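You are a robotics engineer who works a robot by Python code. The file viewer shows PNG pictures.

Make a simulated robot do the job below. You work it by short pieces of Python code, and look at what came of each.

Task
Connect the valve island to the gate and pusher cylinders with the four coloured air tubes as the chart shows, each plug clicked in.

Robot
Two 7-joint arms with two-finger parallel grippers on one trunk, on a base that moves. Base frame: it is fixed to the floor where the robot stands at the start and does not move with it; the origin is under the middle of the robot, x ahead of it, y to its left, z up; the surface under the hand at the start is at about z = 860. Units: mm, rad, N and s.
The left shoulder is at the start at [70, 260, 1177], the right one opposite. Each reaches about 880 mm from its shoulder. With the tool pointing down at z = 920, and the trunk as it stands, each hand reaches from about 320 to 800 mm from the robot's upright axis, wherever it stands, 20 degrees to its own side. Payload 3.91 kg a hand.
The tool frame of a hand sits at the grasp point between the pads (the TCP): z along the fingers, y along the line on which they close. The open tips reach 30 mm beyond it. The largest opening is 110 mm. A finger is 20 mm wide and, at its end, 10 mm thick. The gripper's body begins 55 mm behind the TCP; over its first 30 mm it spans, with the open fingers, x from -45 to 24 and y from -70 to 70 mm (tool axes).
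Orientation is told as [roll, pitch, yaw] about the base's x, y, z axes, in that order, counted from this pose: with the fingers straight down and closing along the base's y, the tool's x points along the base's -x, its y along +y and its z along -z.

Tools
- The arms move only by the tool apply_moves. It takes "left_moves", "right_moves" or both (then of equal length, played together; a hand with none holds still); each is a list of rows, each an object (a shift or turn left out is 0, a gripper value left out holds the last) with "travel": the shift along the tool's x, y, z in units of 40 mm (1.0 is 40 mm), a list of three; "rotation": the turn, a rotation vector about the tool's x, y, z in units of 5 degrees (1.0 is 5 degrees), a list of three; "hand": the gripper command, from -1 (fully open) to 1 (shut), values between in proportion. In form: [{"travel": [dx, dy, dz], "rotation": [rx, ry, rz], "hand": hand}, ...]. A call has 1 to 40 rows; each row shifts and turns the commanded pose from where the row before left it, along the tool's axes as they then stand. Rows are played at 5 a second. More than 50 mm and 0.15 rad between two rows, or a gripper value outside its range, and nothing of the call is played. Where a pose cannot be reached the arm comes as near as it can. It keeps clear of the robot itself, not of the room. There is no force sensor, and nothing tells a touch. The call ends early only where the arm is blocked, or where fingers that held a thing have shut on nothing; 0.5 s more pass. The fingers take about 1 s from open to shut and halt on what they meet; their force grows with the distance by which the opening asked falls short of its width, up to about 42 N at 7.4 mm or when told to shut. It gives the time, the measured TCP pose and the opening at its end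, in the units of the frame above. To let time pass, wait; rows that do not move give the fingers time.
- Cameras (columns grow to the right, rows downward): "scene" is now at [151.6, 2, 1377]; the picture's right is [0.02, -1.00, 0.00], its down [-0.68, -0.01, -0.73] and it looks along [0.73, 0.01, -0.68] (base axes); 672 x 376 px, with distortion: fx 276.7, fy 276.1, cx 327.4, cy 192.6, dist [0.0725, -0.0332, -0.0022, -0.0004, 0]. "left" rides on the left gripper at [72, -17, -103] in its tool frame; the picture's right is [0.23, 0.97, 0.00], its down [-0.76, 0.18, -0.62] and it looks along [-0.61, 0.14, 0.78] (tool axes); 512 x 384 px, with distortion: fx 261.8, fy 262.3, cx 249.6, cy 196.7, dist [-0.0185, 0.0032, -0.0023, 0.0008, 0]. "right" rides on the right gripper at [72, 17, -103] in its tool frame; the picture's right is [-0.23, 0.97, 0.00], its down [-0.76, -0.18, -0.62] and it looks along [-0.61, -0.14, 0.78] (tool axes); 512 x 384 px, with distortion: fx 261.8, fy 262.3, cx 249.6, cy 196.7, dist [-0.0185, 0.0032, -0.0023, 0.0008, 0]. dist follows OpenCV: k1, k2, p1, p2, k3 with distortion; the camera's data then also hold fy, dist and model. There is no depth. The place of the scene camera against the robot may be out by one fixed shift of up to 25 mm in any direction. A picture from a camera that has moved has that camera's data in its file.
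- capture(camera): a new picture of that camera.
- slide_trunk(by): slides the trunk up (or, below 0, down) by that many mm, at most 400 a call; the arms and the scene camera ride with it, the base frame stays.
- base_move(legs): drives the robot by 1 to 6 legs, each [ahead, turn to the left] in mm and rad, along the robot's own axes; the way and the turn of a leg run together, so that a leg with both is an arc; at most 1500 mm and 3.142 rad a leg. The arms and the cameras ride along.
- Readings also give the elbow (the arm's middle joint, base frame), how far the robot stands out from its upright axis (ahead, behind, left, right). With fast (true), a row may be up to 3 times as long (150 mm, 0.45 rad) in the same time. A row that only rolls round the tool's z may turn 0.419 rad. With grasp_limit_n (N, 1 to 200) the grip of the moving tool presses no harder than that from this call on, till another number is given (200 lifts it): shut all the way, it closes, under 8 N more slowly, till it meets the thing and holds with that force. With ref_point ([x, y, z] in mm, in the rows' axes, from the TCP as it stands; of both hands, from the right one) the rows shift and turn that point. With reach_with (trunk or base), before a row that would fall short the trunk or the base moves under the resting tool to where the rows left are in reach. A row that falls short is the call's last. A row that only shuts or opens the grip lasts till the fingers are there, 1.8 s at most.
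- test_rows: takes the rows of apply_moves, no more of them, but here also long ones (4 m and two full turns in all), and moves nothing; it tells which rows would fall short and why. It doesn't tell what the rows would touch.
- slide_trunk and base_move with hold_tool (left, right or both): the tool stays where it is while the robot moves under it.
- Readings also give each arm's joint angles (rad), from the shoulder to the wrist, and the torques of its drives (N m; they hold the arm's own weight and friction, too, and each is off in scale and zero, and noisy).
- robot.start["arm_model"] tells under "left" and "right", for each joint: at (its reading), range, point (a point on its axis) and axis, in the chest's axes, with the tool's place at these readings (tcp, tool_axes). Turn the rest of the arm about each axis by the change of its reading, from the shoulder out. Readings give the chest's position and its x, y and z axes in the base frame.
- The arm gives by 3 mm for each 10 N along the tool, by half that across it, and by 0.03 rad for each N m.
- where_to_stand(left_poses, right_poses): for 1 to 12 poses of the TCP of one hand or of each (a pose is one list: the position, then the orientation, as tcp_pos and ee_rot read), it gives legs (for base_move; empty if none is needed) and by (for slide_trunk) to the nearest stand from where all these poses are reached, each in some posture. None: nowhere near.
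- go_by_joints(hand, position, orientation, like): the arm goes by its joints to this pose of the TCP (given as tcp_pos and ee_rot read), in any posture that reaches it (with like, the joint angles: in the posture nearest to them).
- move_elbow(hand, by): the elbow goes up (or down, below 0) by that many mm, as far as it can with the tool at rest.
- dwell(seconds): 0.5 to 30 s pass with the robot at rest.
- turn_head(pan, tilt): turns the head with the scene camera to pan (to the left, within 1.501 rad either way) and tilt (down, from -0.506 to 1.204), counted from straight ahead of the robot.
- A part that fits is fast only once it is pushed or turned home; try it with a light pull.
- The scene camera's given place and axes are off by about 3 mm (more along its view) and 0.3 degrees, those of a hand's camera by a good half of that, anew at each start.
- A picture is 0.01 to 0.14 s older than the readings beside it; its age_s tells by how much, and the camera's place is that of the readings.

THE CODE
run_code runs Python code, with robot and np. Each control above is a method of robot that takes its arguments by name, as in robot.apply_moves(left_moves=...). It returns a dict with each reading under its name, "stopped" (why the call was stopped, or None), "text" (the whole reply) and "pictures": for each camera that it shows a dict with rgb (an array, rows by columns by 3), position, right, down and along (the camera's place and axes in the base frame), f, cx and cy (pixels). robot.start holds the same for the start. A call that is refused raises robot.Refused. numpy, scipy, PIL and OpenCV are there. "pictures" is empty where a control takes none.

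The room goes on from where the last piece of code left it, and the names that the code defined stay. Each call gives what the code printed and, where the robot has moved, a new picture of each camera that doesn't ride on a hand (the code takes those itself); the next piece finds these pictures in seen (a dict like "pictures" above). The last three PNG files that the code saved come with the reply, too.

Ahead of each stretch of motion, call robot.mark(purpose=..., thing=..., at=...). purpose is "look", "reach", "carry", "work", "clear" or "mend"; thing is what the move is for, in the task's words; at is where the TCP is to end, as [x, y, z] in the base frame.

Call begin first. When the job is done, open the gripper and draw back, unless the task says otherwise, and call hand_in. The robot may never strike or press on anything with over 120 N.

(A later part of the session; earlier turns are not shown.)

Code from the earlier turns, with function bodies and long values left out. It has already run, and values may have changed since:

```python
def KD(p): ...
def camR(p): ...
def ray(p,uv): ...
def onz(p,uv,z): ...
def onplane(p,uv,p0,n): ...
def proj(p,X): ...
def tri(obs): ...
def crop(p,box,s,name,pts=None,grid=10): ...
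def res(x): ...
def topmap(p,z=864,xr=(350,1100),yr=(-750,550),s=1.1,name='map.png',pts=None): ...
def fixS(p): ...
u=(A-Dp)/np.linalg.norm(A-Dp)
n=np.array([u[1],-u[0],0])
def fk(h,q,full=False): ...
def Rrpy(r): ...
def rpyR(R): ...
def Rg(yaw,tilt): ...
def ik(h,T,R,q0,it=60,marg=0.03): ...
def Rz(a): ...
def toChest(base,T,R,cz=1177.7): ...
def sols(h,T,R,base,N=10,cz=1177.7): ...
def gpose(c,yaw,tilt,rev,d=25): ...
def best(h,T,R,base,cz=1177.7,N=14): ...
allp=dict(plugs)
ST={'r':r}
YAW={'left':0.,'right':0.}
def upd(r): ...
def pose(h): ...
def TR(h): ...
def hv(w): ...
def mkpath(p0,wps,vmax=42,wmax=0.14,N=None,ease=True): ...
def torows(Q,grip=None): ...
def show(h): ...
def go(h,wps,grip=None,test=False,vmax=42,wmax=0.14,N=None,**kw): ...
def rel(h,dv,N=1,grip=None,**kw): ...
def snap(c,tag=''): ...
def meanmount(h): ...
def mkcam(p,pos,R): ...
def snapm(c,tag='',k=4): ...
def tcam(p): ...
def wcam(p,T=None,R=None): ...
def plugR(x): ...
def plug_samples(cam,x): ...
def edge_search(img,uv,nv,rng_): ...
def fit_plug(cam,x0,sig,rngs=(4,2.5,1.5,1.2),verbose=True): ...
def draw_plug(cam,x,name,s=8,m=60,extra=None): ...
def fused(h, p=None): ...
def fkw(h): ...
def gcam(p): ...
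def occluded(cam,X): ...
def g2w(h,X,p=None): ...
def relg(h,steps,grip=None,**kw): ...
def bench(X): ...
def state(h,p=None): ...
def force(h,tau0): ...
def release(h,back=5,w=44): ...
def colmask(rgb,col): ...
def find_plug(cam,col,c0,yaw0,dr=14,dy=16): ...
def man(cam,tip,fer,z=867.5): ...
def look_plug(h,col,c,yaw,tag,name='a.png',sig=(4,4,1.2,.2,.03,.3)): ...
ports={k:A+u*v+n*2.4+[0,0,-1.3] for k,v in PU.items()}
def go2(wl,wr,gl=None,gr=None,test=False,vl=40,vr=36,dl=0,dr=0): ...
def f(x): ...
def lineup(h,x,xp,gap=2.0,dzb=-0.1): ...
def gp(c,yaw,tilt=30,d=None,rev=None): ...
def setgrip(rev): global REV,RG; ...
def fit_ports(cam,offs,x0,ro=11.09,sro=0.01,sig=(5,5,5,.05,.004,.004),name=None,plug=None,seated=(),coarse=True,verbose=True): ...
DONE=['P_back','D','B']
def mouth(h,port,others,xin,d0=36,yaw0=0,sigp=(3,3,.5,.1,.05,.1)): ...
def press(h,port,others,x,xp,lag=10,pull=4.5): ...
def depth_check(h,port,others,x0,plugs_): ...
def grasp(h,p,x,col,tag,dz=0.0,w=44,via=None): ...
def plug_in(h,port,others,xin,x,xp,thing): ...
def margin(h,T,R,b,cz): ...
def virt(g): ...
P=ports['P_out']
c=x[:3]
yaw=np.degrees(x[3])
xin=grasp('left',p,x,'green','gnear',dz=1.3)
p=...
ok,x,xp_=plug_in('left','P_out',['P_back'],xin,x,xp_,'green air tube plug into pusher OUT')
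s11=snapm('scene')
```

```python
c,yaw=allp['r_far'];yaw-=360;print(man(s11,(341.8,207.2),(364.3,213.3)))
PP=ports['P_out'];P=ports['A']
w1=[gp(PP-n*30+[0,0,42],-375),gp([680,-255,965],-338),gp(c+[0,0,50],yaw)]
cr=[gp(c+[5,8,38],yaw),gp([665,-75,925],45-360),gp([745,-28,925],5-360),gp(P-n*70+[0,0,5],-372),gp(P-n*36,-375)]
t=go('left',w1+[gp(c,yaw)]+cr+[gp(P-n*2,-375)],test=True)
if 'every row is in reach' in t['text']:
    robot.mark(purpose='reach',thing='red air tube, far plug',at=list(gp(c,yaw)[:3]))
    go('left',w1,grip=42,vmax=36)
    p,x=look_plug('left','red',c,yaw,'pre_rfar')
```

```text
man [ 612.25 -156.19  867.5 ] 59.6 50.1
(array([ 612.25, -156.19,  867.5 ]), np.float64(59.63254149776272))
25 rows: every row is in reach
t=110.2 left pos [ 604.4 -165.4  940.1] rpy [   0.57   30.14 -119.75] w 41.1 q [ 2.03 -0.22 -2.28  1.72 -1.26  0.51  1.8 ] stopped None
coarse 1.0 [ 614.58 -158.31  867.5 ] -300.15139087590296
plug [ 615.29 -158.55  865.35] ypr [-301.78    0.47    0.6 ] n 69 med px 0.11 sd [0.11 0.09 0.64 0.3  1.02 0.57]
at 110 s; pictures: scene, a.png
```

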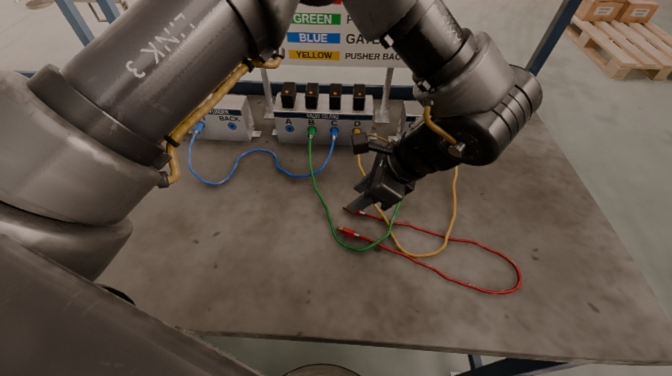

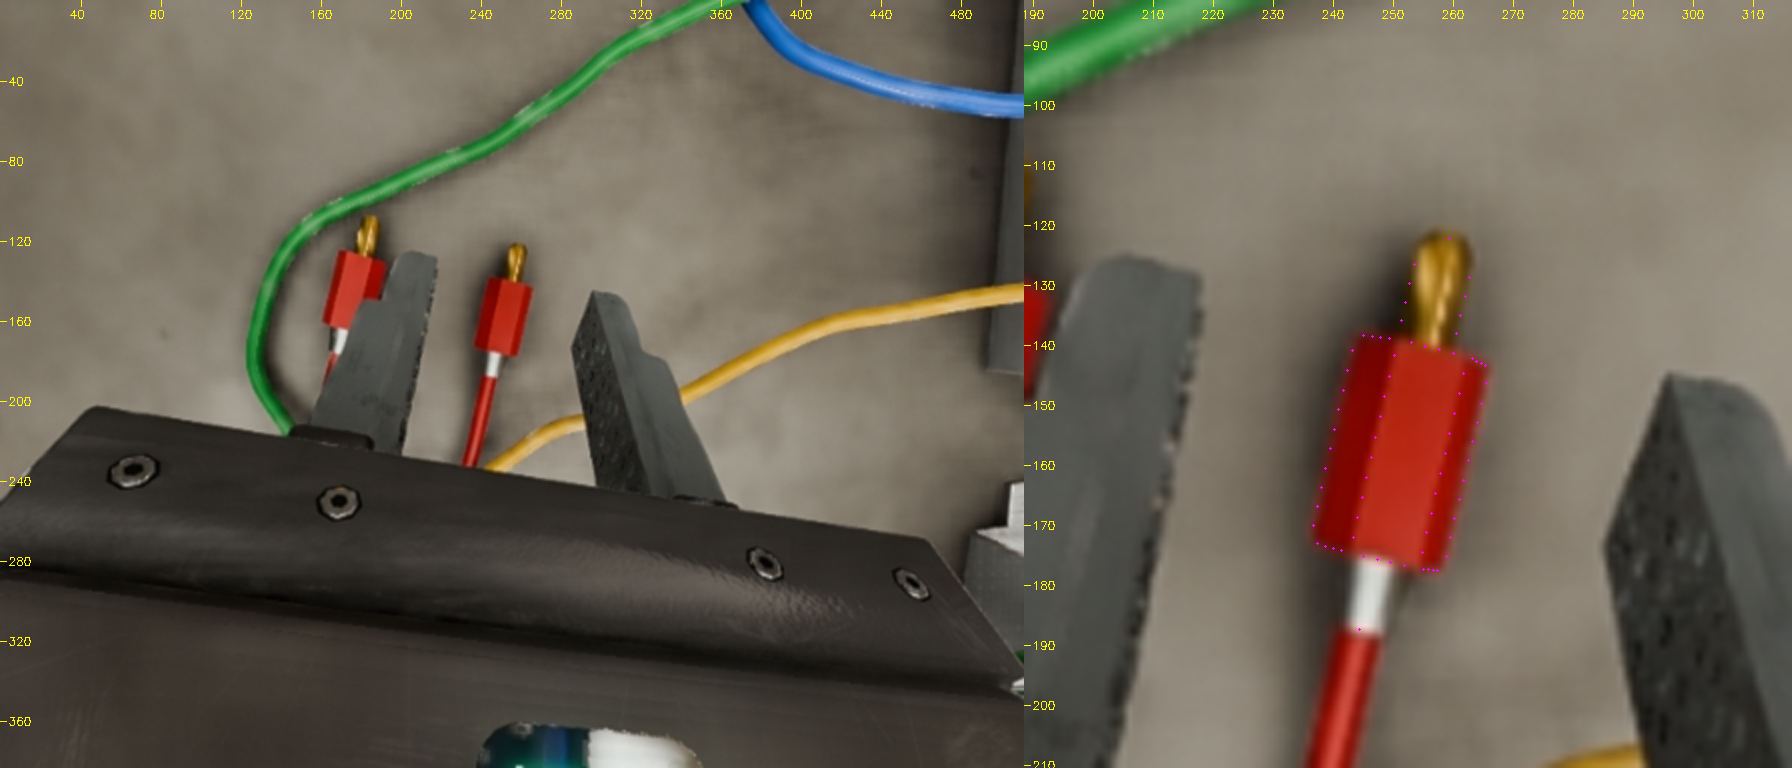

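```python
c=x[:3];yaw=np.degrees(x[3]);xin=grasp('left',p,x,'red','rfar',dz=0.8,w=42)
if xin is not None and ST['r']['left_grip_width']>12:
    cr=[gp(c+[8,13,36],yaw),gp([665,-75,925],45-360),gp([745,-28,925],5-360),gp(P-n*70+[0,0,5],-372),gp(P-n*36,-375)]
    t=go('left',cr+[gp(P-n*2,-375)],test=True)
    if 'every row is in reach' in t['text']:
        robot.mark(purpose='carry',thing='red air tube plug to island A',at=list(gp(P-n*13,-15)[:3]))
        go('left',cr,vmax=24,wmax=.12)
        p,x,xp_=mouth('left','A',['B','C'],xin)
```

```text
t=111.5 left pos [ 608.2 -169.7  890.3] rpy [   0.06   30.02 -121.7 ] w 42.0 q [ 1.92 -0.25 -2.33  1.65 -1.24  0.43  1.77] stopped None
coarse 1.0 [-1.  2.  0.] 2.0
plug [-0.89  1.84  0.38] ypr [-0.14  1.45 -0.45] n 71 med px 0.09 sd [0.07 0.06 0.35 0.22 0.84 0.4 ]
  plug pt (bench) read [-209.47 -165.95  866.82] fk [-211.01 -167.21  866.16] tau [23.67  6.53  6.86  0.8  -0.3  -0.12  0.27]
t=112.2 left pos [ 608.6 -171.7  890.7] rpy [   0.06   30.08 -121.64] w 15.5 q [ 1.92 -0.25 -2.33  1.65 -1.24  0.43  1.77] stopped None
plug [-0.48  0.1   0.36] ypr [ 0.11  1.35 -0.16] n 46 med px 0.07 sd [0.08 0.13 0.34 0.29 0.91 0.97]
13 rows: every row is in reach
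t=116.3 left pos [814.4 -39.7 934.2] rpy [   0.06   29.97 -194.87] w 15.5 q [ 1.94  0.69 -2.19  2.03 -1.15 -0.42  0.07] stopped None
  plug pt (bench) read [-33.98  -0.75 909.52] fk [-35.65  -1.52 909.35] tau [24.59  1.06  9.85  1.47  0.15 -0.94  0.25]
plug [-0.52 -0.1   0.19] ypr [ 0.95  1.07 -1.6 ] n 43 med px 0.06 sd [0.08 0.14 0.34 0.28 0.92 1.07]
port [36.06 -0.3   0.91] ypr [-0.2  -0.13 -0.13] n 89 med px 0.09 sd [0.1  0.08 0.34 0.05 0.14 0.16]
at 117 s; pictures: scene, a.png, b.png, c.png
```

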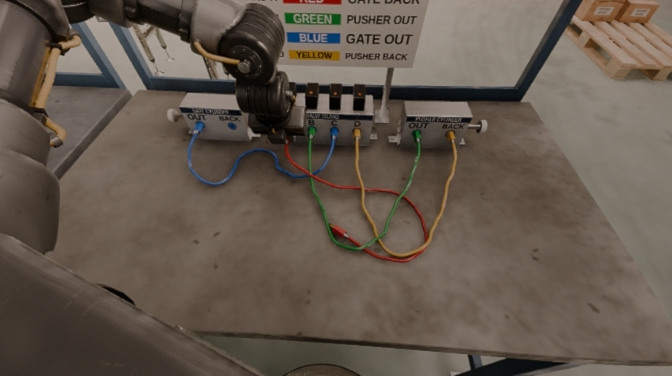

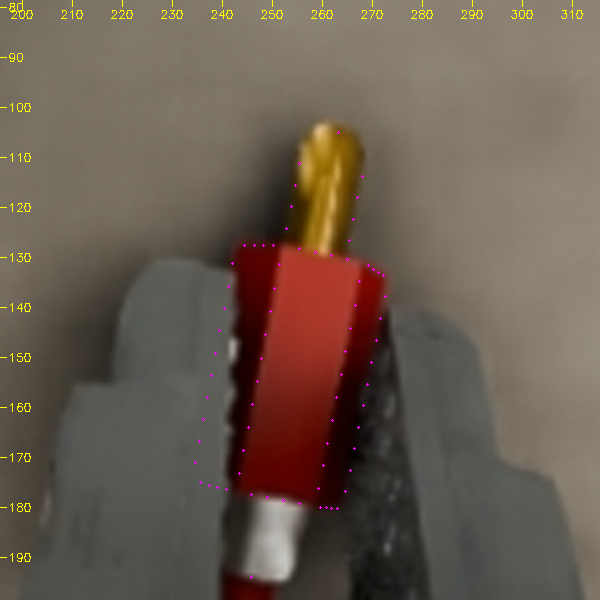

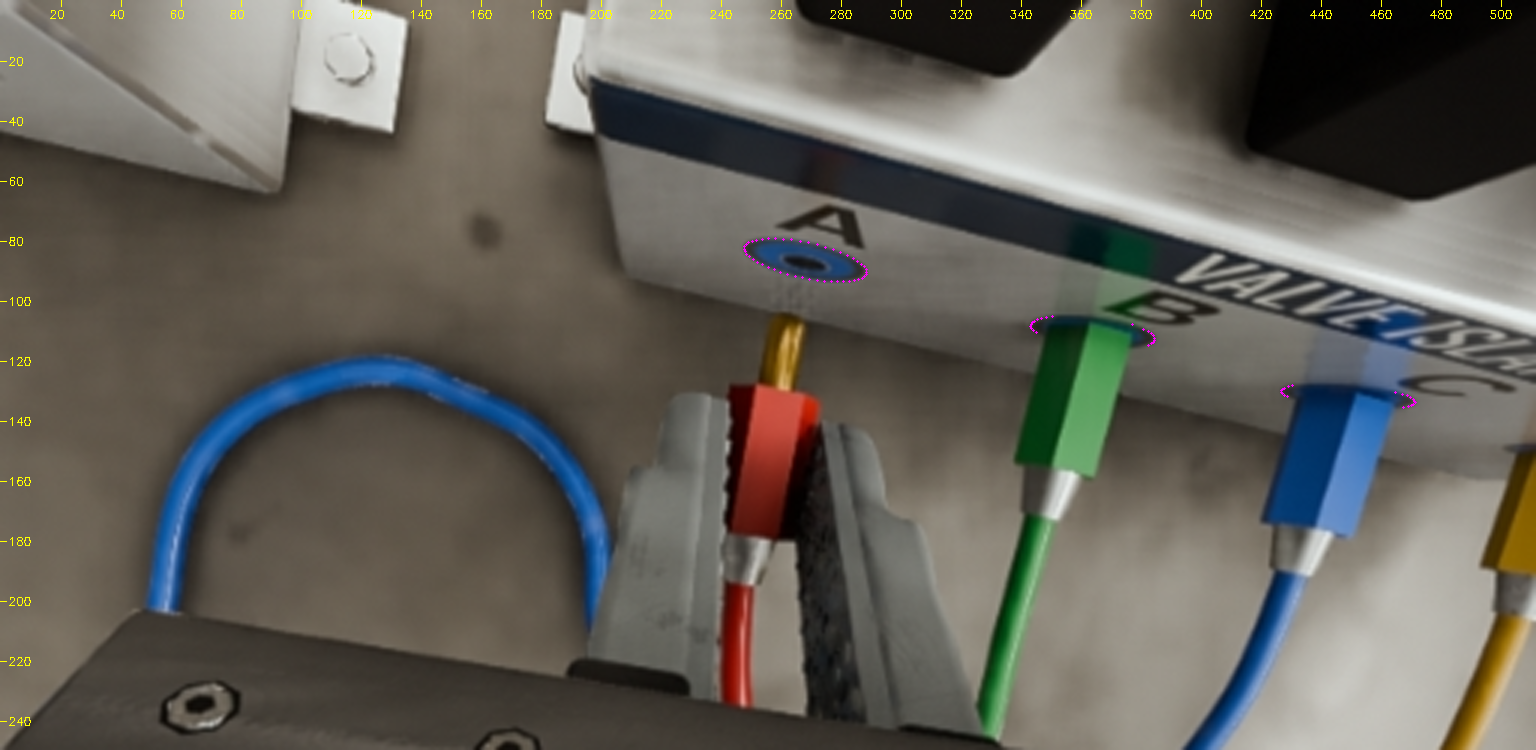

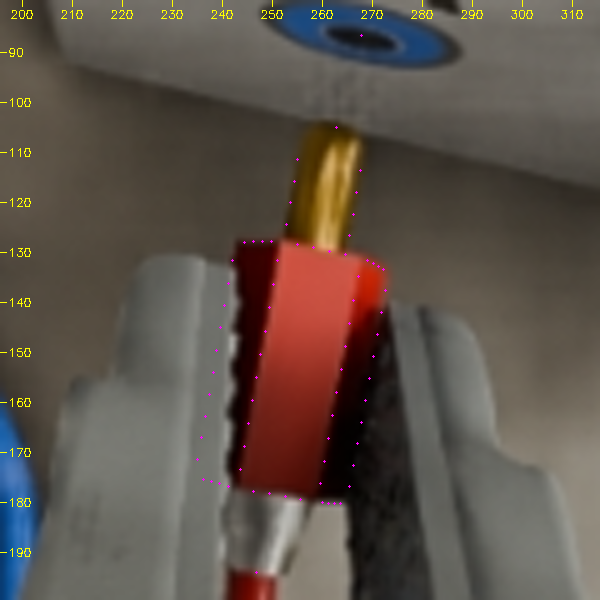

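```python
ok,x,xp_=plug_in('left','A',['B','C'],xin,x,xp_,'red air tube plug into island A');print(ok)
```

```text
t=117.7 left pos [821.4 -43.4 933.6] rpy [   0.     29.97 -196.48] w 15.5 q [ 1.94  0.7  -2.18  2.   -1.13 -0.42  0.01] stopped None
  plug pt (bench) read [-26.35  -2.45 909.11] fk [-28.75  -2.08 908.74] tau [24.    1.81 10.51  0.65  0.21 -1.01  0.14]
plug [-0.47 -0.22  0.1 ] ypr [ 1.06  0.44 -2.4 ] n 44 med px 0.09 sd [0.08 0.15 0.33 0.28 0.96 1.09]
port [28.79  1.59  0.41] ypr [ 1.25 -0.16 -0.26] n 78 med px 0.09 sd [0.1  0.09 0.4  0.05 0.16 0.19]
error at mouth [29.26  1.43  0.31]
None
at 118 s; pictures: scene, b.png, c.png
```

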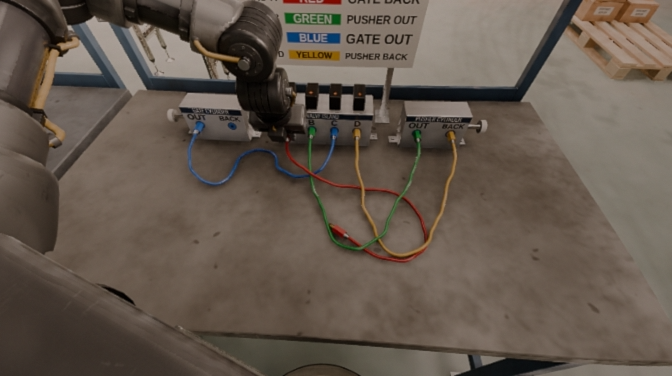

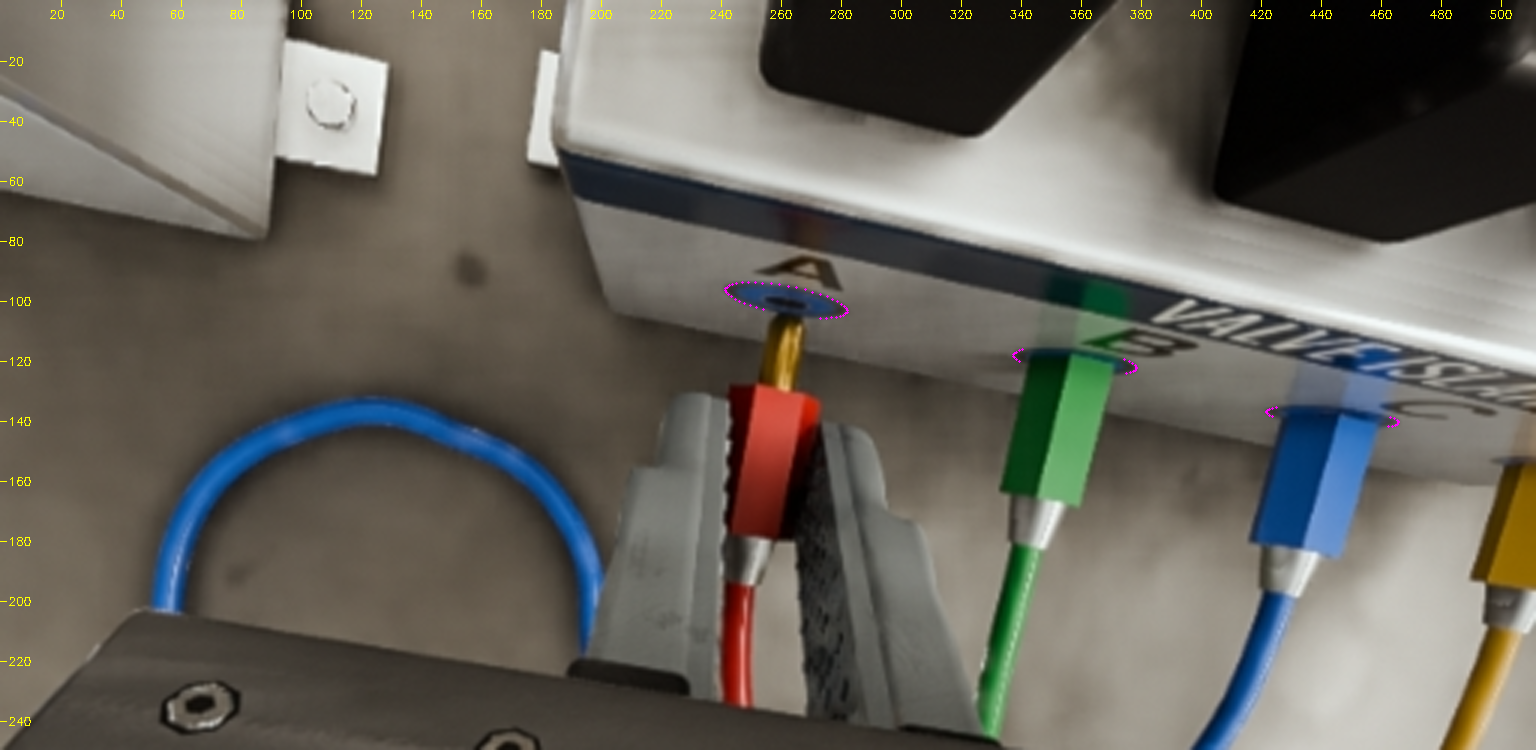

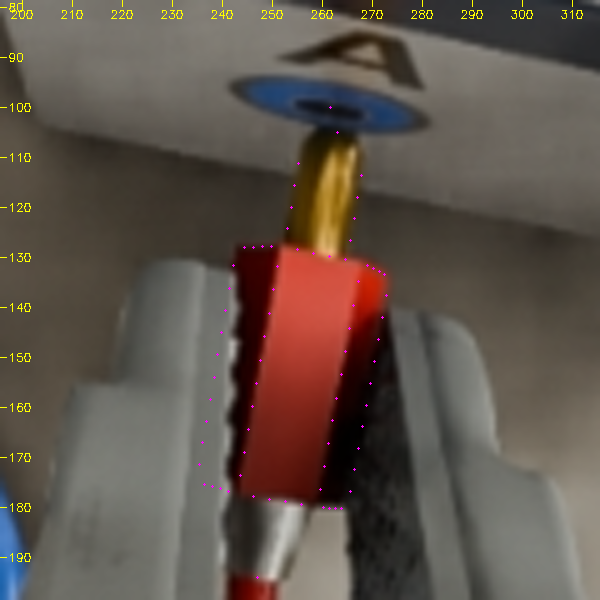

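```python
xq=xp_.copy();xq[1]-=0.3;ok=press('left','A',['B','C'],x,xq);print(ok)
```

```text
t=119.7 left pos [839.6 -47.6 934.6] rpy [  -0.11   28.93 -196.48] w 15.5 q [ 1.92  0.7  -2.17  1.91 -1.1  -0.37 -0.08] stopped None
F push [23.8   0.96  1.3 ]
  plug pt (bench) read [ -9.16  -1.18 909.62] fk [ -9.21  -1.98 907.53] tau [30.29  2.39 11.5  -6.04  0.4  -5.87  0.07]
needed 16.4 moved 17.1
port [13.33 -1.46 -1.1 ] ypr [ 0.95 -4.99  0.09] n 42 med px 0.23 sd [0.12 0.36 0.73 0.05 0.34 0.23]
t=120.6 left pos [837.6 -47.  933.4] rpy [  -0.11   30.48 -196.19] w 15.5 q [ 1.93  0.71 -2.17  1.95 -1.12 -0.41 -0.04] stopped None
F pull [-11.55  -1.16  -0.37]
  plug pt (bench) read [-10.04  -0.64 908.95] fk [-13.41  -1.45 909.65] tau [20.71  1.22 10.16  4.96  0.42  1.2   0.2 ]
port [12.92 -0.86  0.54] ypr [ 1.2  -1.91 -0.65] n 35 med px 0.36 sd [0.14 0.29 0.92 0.08 0.5  0.4 ]
gap under pull 0.39
True
at 121 s; pictures: scene, d.png, a.png
```

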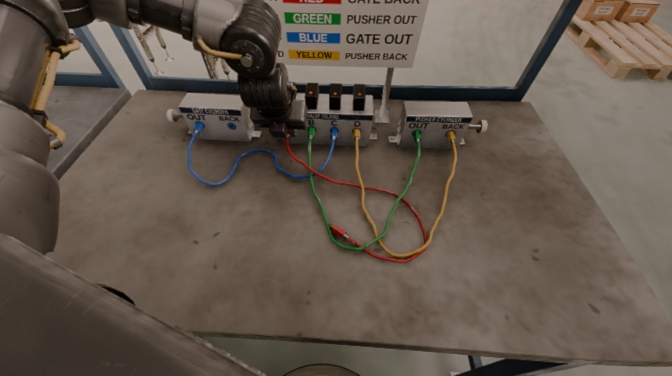

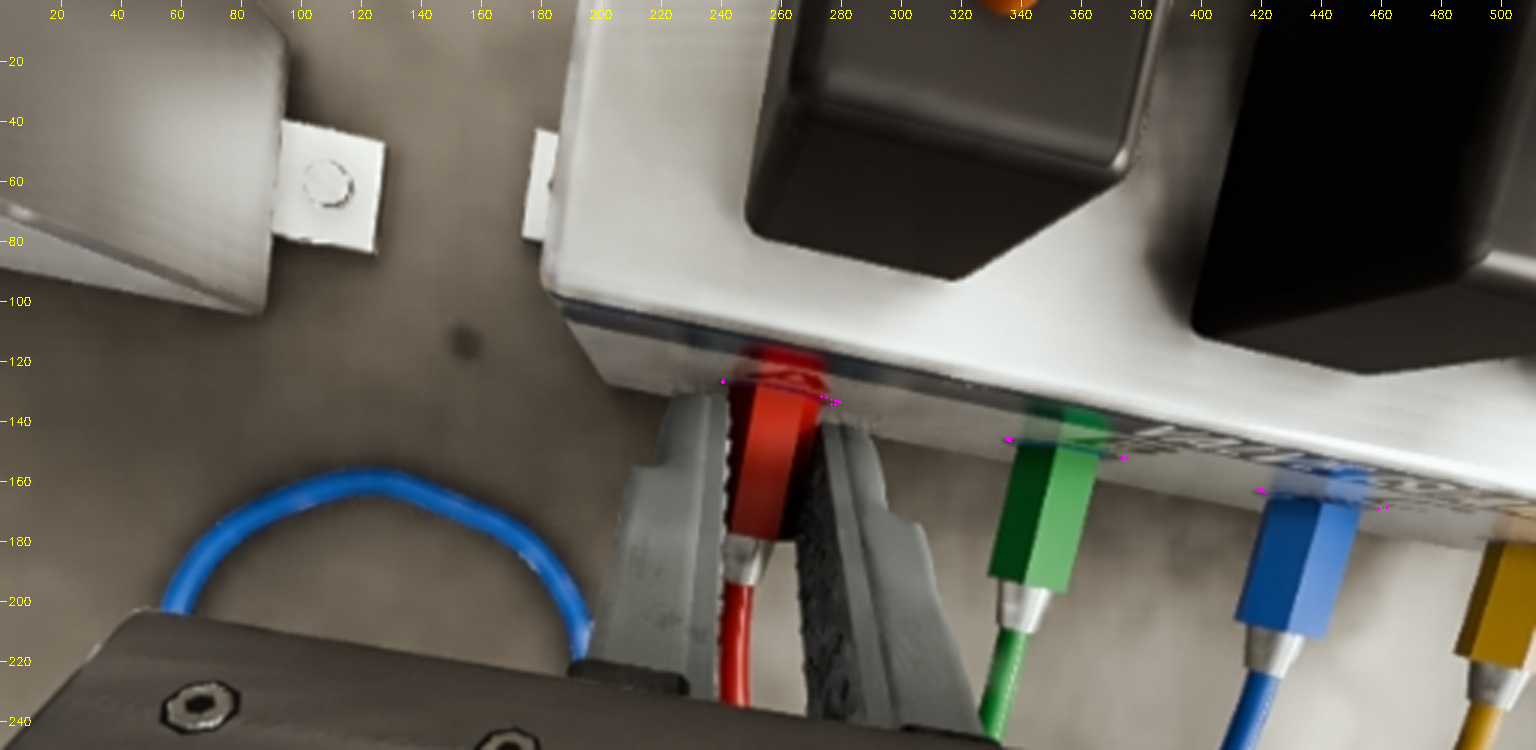

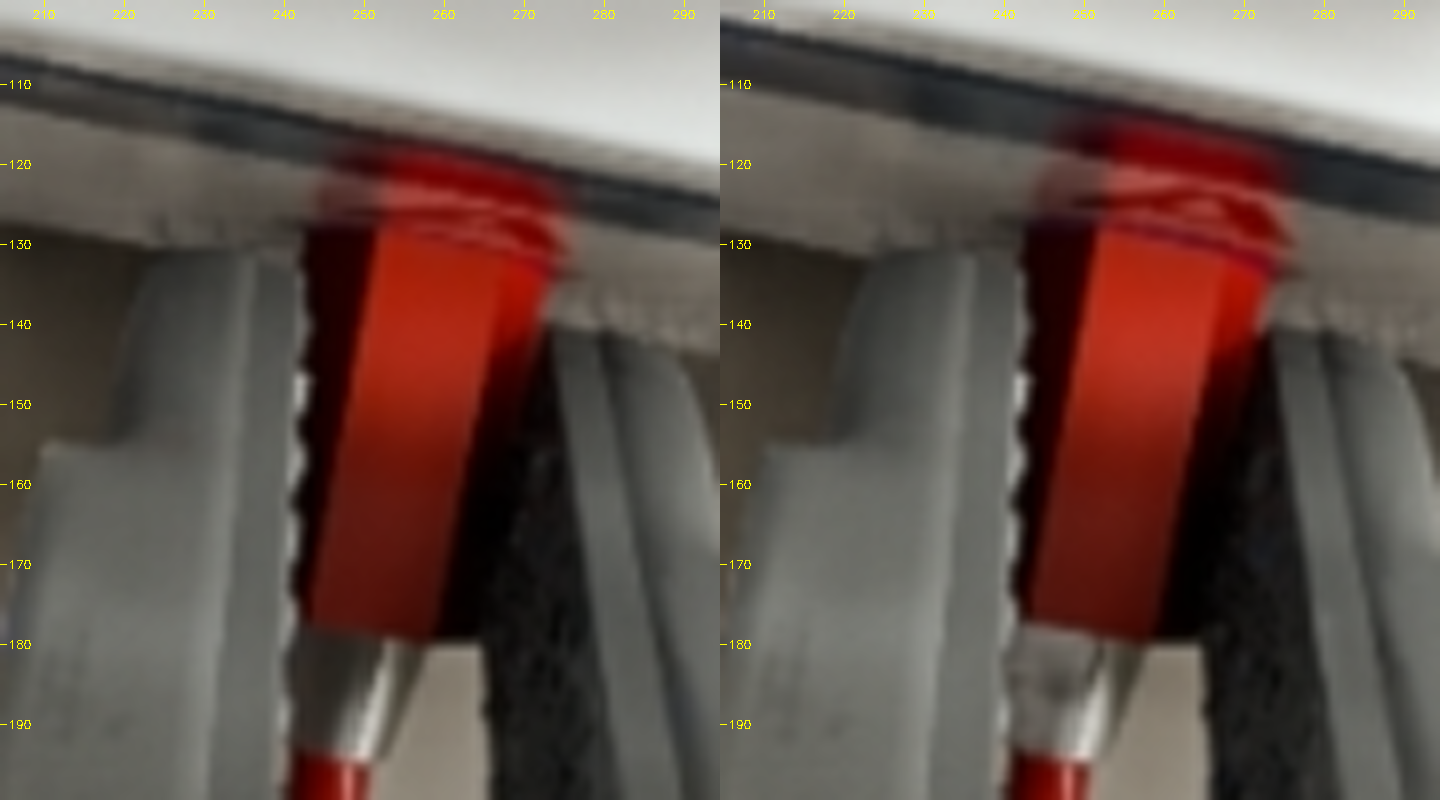

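```python
robot.mark(purpose='clear',thing='red air tube plug in island A',at=list(pose('left')[:3]))
release('left',back=4.5,w=36);DONE.append('A')
s12=snapm('scene');topmap(s12,xr=(430,760),yr=(-380,20),s=3.2,name='a.png');crop(s12,(305,165,445,275),9,'c.png',grid=5)
```

```text
t=121.5 left pos [837.9 -46.6 932. ] rpy [   0.11   29.68 -196.19] w 36.3 q [ 1.92  0.71 -2.17  1.94 -1.11 -0.4  -0.05] stopped None
at 121 s; pictures: scene, a.png, c.png
```

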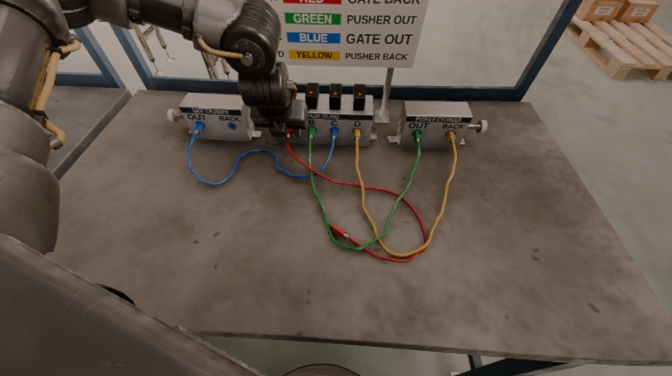

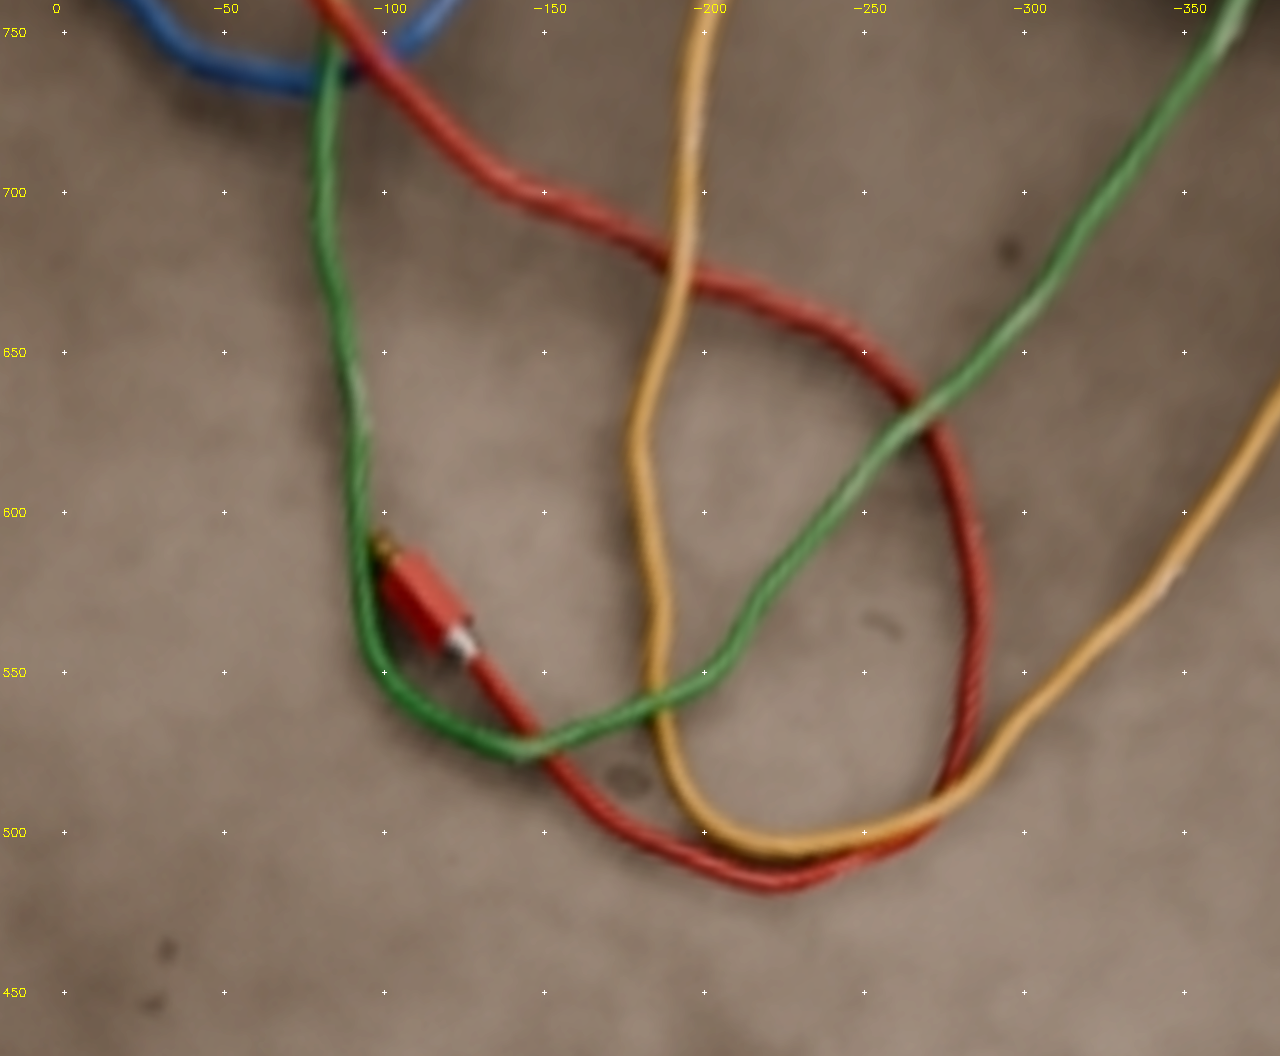

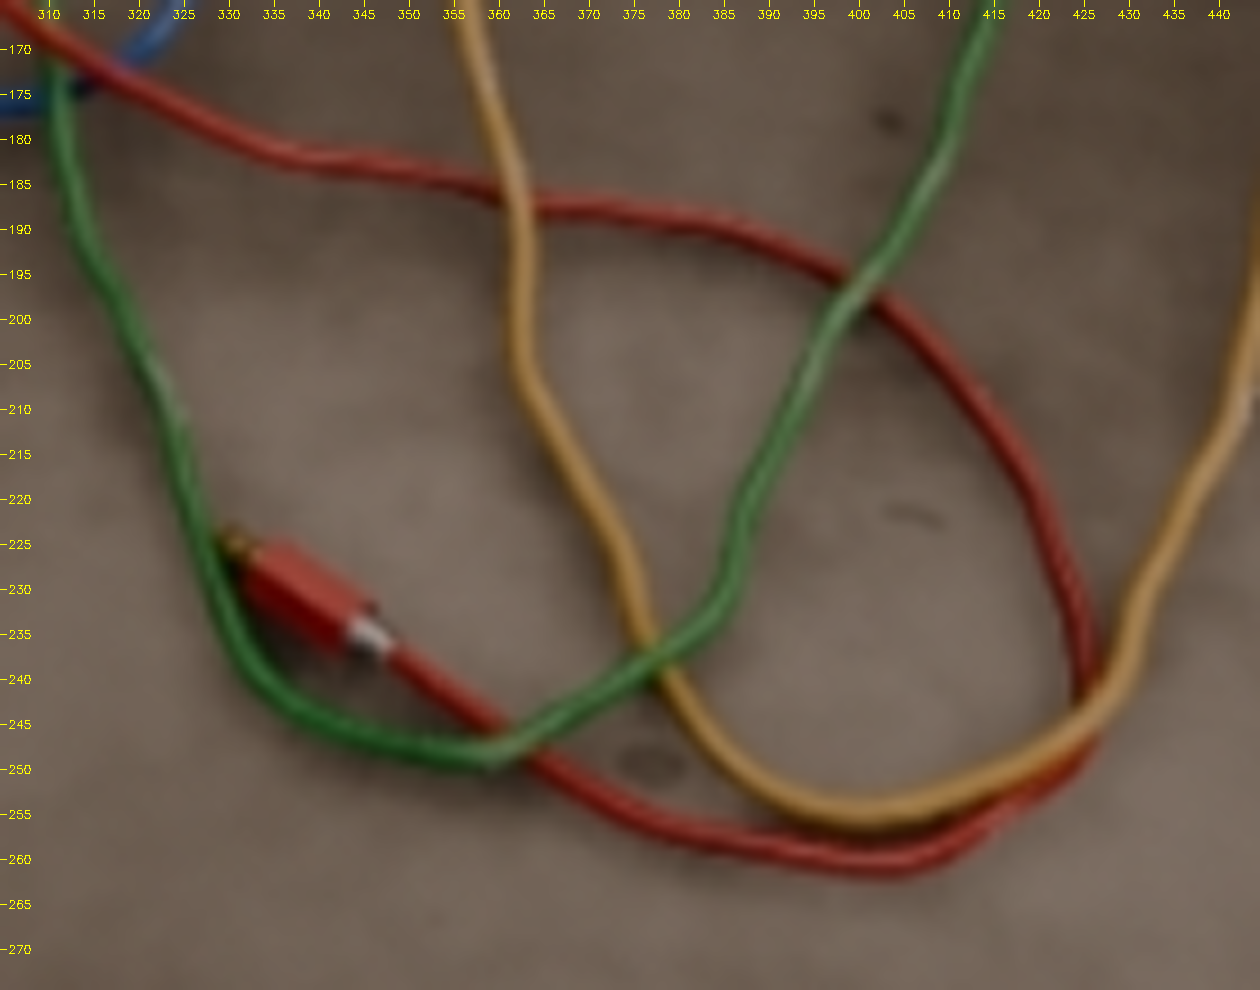

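```python
c,yaw=man(s12,(328,223),(347.6,236.5));yaw-=360
PA=ports['A'];P=ports['G_back']
w1=[gp(PA-n*30+[0,0,42],-376),gp([700,-75,965],-348),gp(c+[-8,-6,45],yaw)]
cr=[gp(c+[8,8,36],yaw),gp([660,-15,930],35-360),gp([760,80,930],10-360),gp(P-n*70+[0,0,5],-372),gp(P-n*36,-375)]
t=go('left',w1+[gp(c+[-22,-18,1],yaw),gp(c,yaw)]+cr+[gp(P-n*2,-375)],test=True)
if 'every row is in reach' in t['text']:
    robot.mark(purpose='reach',thing='red air tube, second plug',at=list(gp(c,yaw)[:3]))
    go('left',w1,grip=36,vmax=36)
    p,x=look_plug('left','red',c,yaw,'pre_rnear')
    topmap(wcam(p),z=866,xr=(505,625),yr=(-180,-55),s=8,name='b.png')
```

```text
man [ 571.43 -112.15  867.5 ] 39.2 50.6
24 rows: every row is in reach
t=124.1 left pos [ 553.1 -125.3  935.7] rpy [  -0.17   29.97 -140.89] w 36.3 q [ 2.07 -0.24 -2.17  2.09 -1.23  0.29  1.86] stopped None
coarse 1.0 [ 572.72 -115.15  867.5 ] -320.7507376176088
plug [ 573.15 -115.59  866.1 ] ypr [-320.65    0.06    0.75] n 72 med px 0.11 sd [0.12 0.07 0.62 0.28 0.99 0.55]
at 124 s; pictures: scene, a.png, b.png
```

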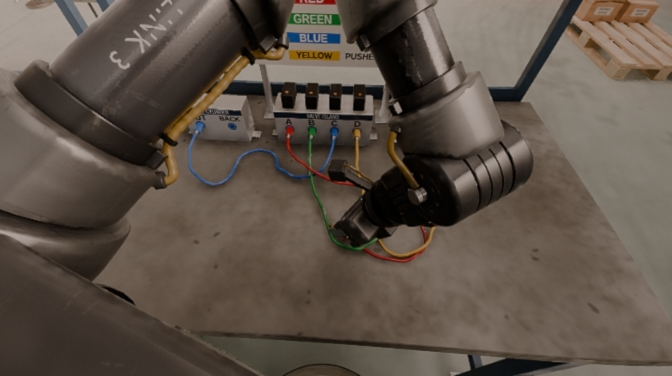

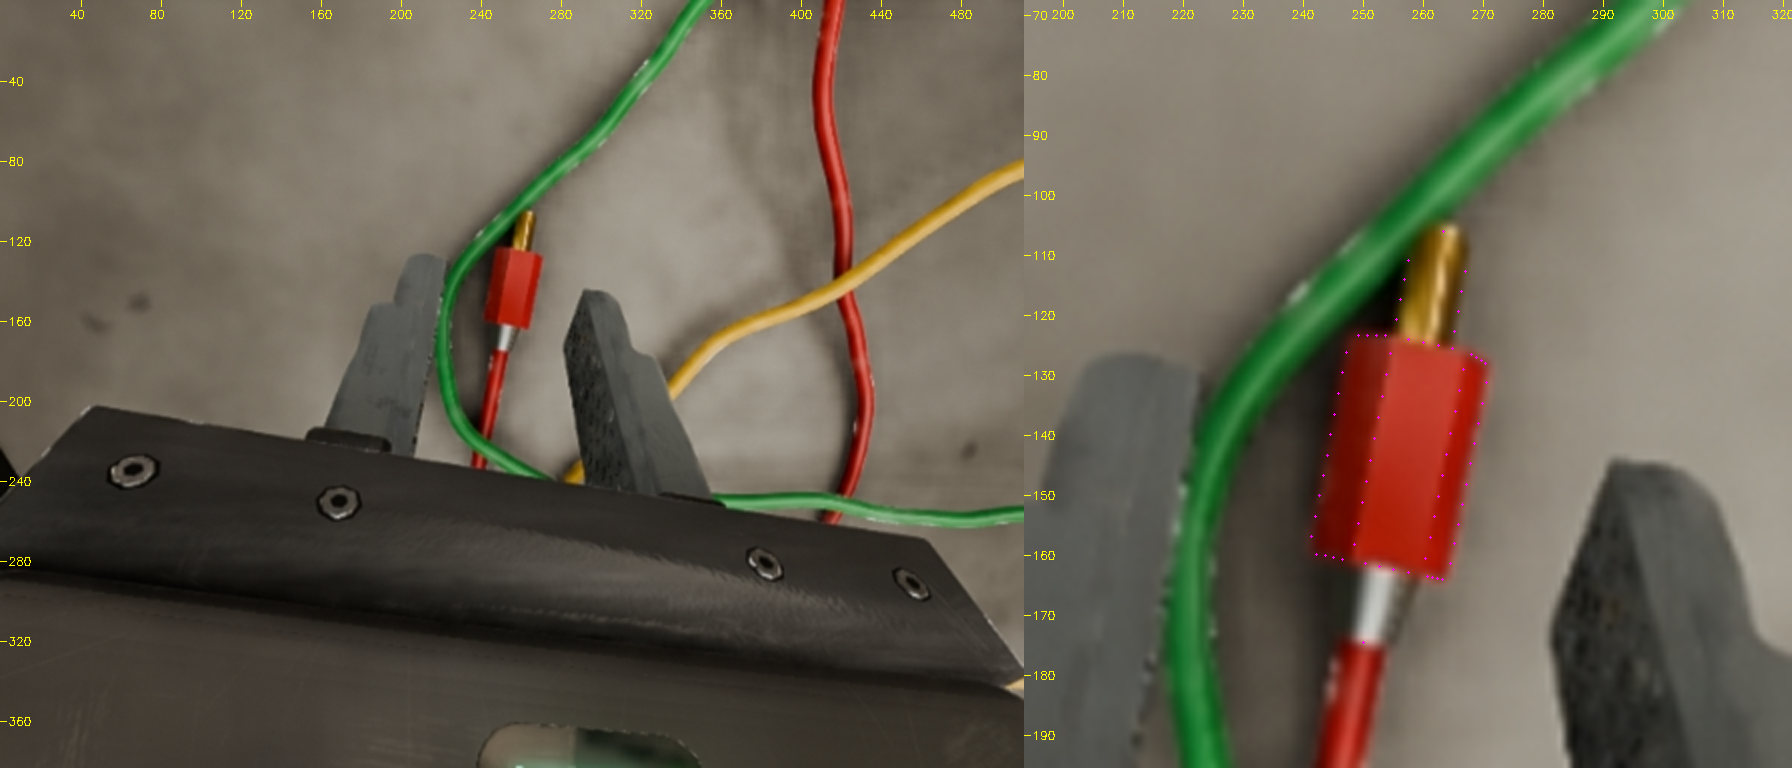

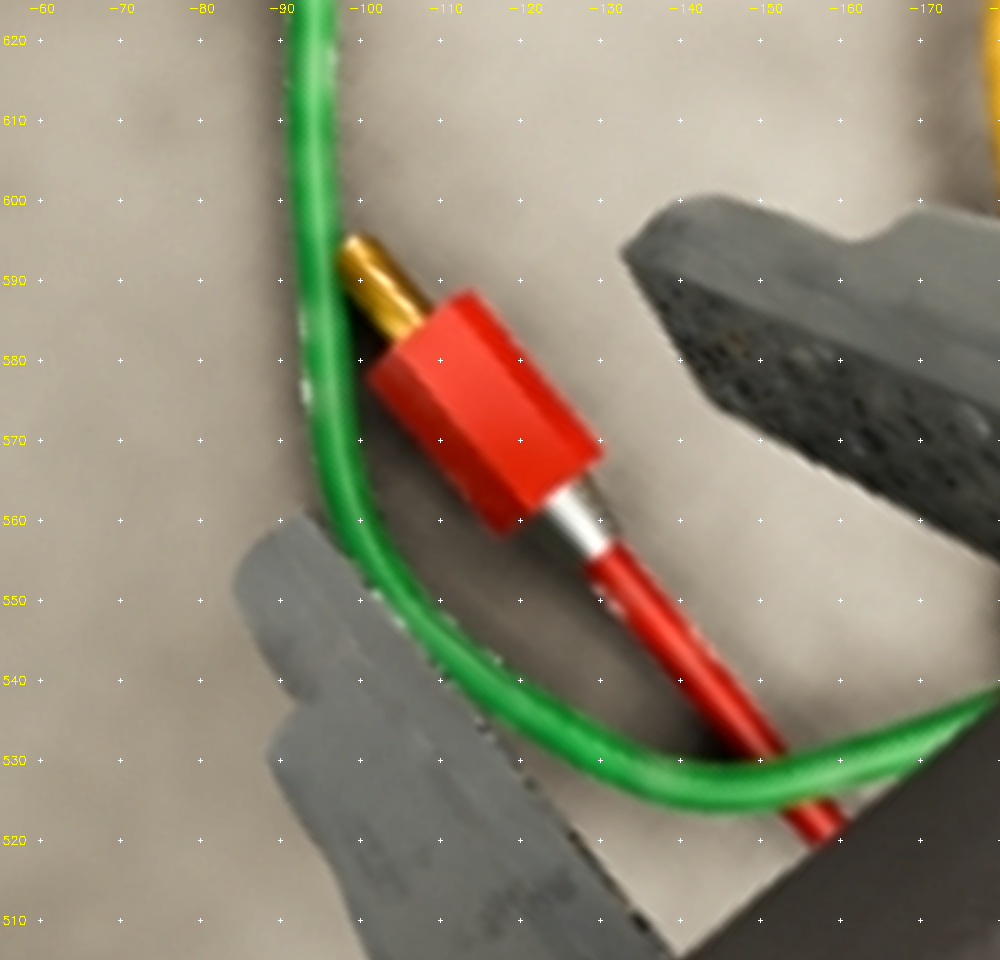

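```python
c=x[:3].copy();yaw=np.degrees(x[3]);lf=np.array([-np.sin(x[3]),np.cos(x[3]),0])
e=rpyR(p['R']);e[2]+=2*np.pi*np.round((YAW['left']-e[2])/(2*np.pi))
g=gp(c-lf*3.8+[0,0,13.5],yaw)
Q=mkpath(np.r_[p['T'],e],[g],vmax=16);upd(robot.apply_moves(left_moves=torows(Q,26)));YAW['left']=g[5];show('left')
q=snapm('left','near_rnear');x0=find_plug(gcam(q),'red',np.array([0,3.8,-13.5]),0,dr=5,dy=2);x0[3]=0
xg=fit_plug(gcam(q),x0,[3,3,2,.1,.02,.1],rngs=(3,2,1.5,1.2));state('left',q);draw_plug(gcam(q),xg,'a.png')
```

```text
t=125.3 left pos [ 565.  -129.4  905.3] rpy [   0.23   30.02 -140.6 ] w 26.4 q [ 1.99 -0.25 -2.23  2.04 -1.23  0.22  1.84] stopped None
coarse 0.99 [  0.5   4.8 -13.5] 2.0
plug [  0.19   5.62 -13.44] ypr [0.12 0.76 1.03] n 58 med px 0.12 sd [0.08 0.09 0.5  0.25 0.87 0.55]
  plug pt (bench) read [-258.06 -139.51  881.12] fk [-261.4  -139.93  880.03] tau [22.04  7.13  7.    1.67 -0.63 -0.16  0.1 ]
at 125 s; pictures: scene, a.png
```

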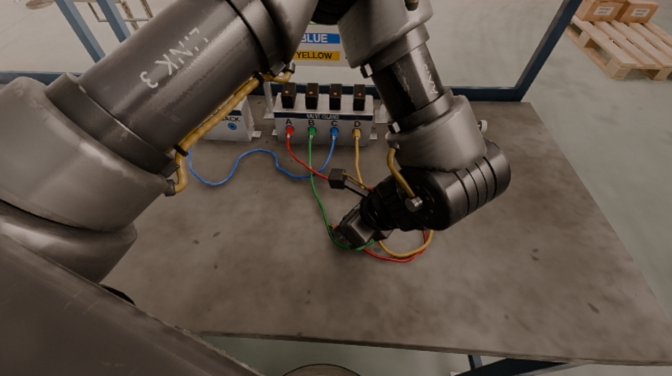

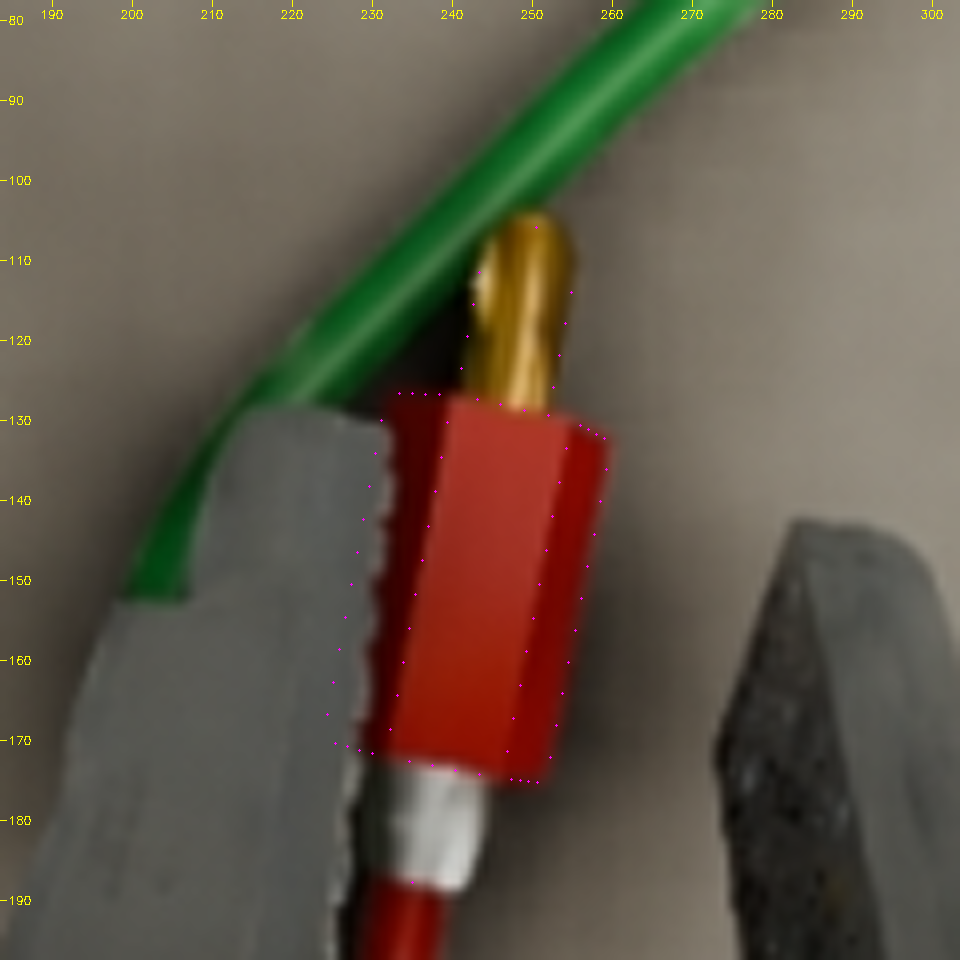

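```python
relg('left',[[-0.3,1.1,-4],[0,0,-5.5],[0,0,-3.6]])
q=snapm('left','at_rnear');x0=find_plug(gcam(q),'red',np.array([0,4,0.]),0,dr=4,dy=2);x0[3]=0
xg=fit_plug(gcam(q),[x0[0],4.5,0,0,0,0],[3,3,2,.1,.02,.1],rngs=(3,2,1.5,1.2));state('left',q);draw_plug(gcam(q),xg,'b.png',s=6)
if -2<xg[0]<2.5 and abs(xg[2])<1.6 and abs(xg[5])<.1:
    rel('left',[0,0,0],grip=0)
    q=snapm('left','grip_rnear');xin=fit_plug(gcam(q),[xg[0],0,xg[2],0,0,0],[3,3,.5,.1,.02,.2],rngs=(2,1.5,1.2));draw_plug(gcam(q),xin,'a.png',s=6,m=75)
```

```text
t=126.3 left pos [ 563.7 -127.1  893. ] rpy [   0.23   30.02 -140.6 ] w 26.4 q [ 1.98 -0.26 -2.26  2.03 -1.2   0.2   1.84] stopped None
coarse 0.87 [0.5 4.  0. ] 2.0
plug [ 0.42  4.18 -1.19] ypr [0.24 0.28 0.59] n 58 med px 0.11 sd [0.07 0.08 0.43 0.24 0.75 0.47]
  plug pt (bench) read [-259.6  -138.52  868.27] fk [-262.41 -139.49  869.28] tau [21.1   7.47  6.24  2.06 -0.52 -0.22  0.31]
t=126.9 left pos [ 563.8 -126.6  892.8] rpy [   0.23   30.02 -140.6 ] w 15.3 q [ 1.98 -0.26 -2.26  2.03 -1.21  0.2   1.84] stopped None
plug [-0.43  0.06 -1.16] ypr [-1.56  0.09  0.7 ] n 45 med px 0.11 sd [0.07 0.16 0.34 0.32 0.76 1.15]
at 127 s; pictures: scene, b.png, a.png
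```

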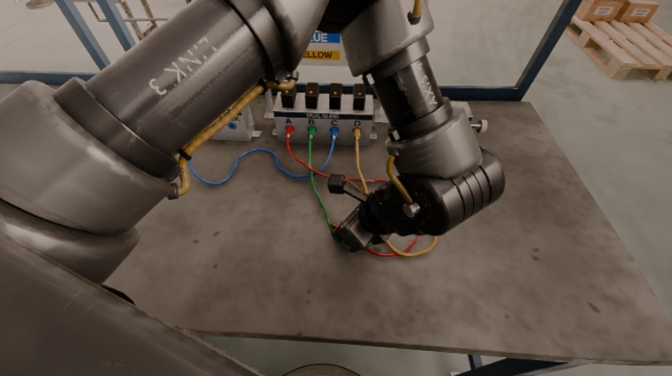

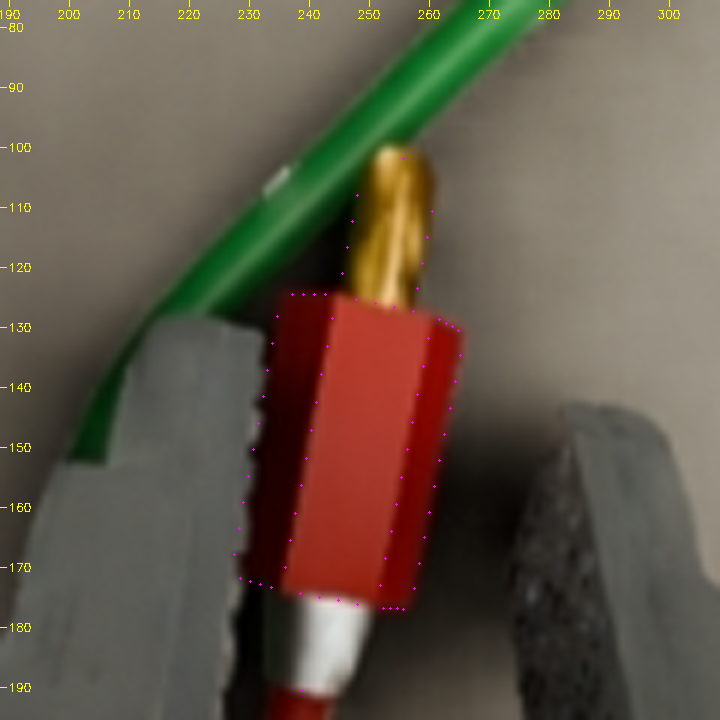

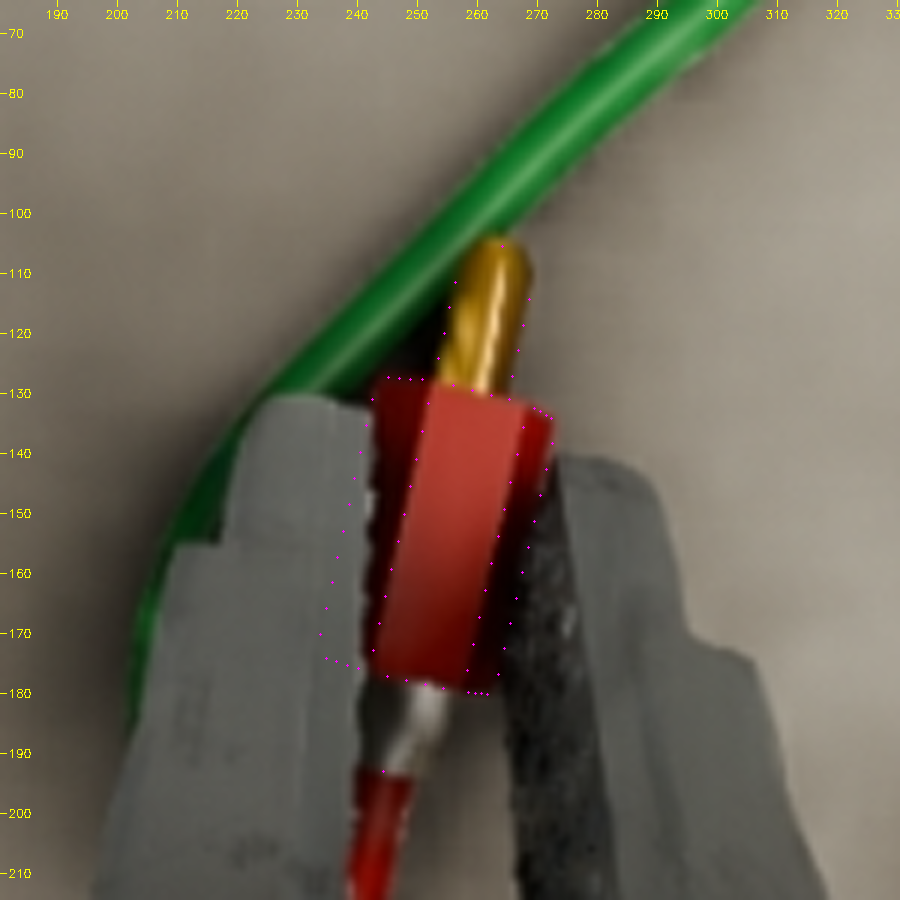

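```python
c=c-lf*4.2
cr1=[gp(c+[10,-4,20],yaw-2),gp([648,-118,940],28-360)]
cr2=[gp([695,-30,952],25-360),gp([780,85,935],0-360),gp(P-n*68+[0,0,6],-372),gp(P-n*36+[0,0,1],-375)]
t=go('left',cr1+cr2+[gp(P-n*2,-375)],test=True)
if 'every row is in reach' in t['text']:
    robot.mark(purpose='carry',thing='red air tube plug to gate BACK',at=list(gp(P-n*13,-15)[:3]))
    go('left',cr1,vmax=22,wmax=.1)
    q=snapm('left','mid');crop(q,(0,0,512,384),2,'a.png',grid=40);fit_plug(gcam(q),xin,[3,3,.5,.1,.05,.2],rngs=(2,1.5,1.2))
    crop(snap('scene'),(240,110,480,290),5,'b.png',grid=20)
```

```text
13 rows: every row is in reach
t=128.8 left pos [ 635.1 -126.8  965.6] rpy [   0.11   30.08 -151.78] w 15.3 q [ 2.15 -0.1  -2.28  2.06 -1.19  0.19  1.48] stopped None
plug [-0.54 -0.07 -1.44] ypr [-1.14  0.89  0.05] n 45 med px 0.07 sd [0.09 0.13 0.37 0.28 0.95 0.95]
at 129 s; pictures: scene, a.png, b.png
```

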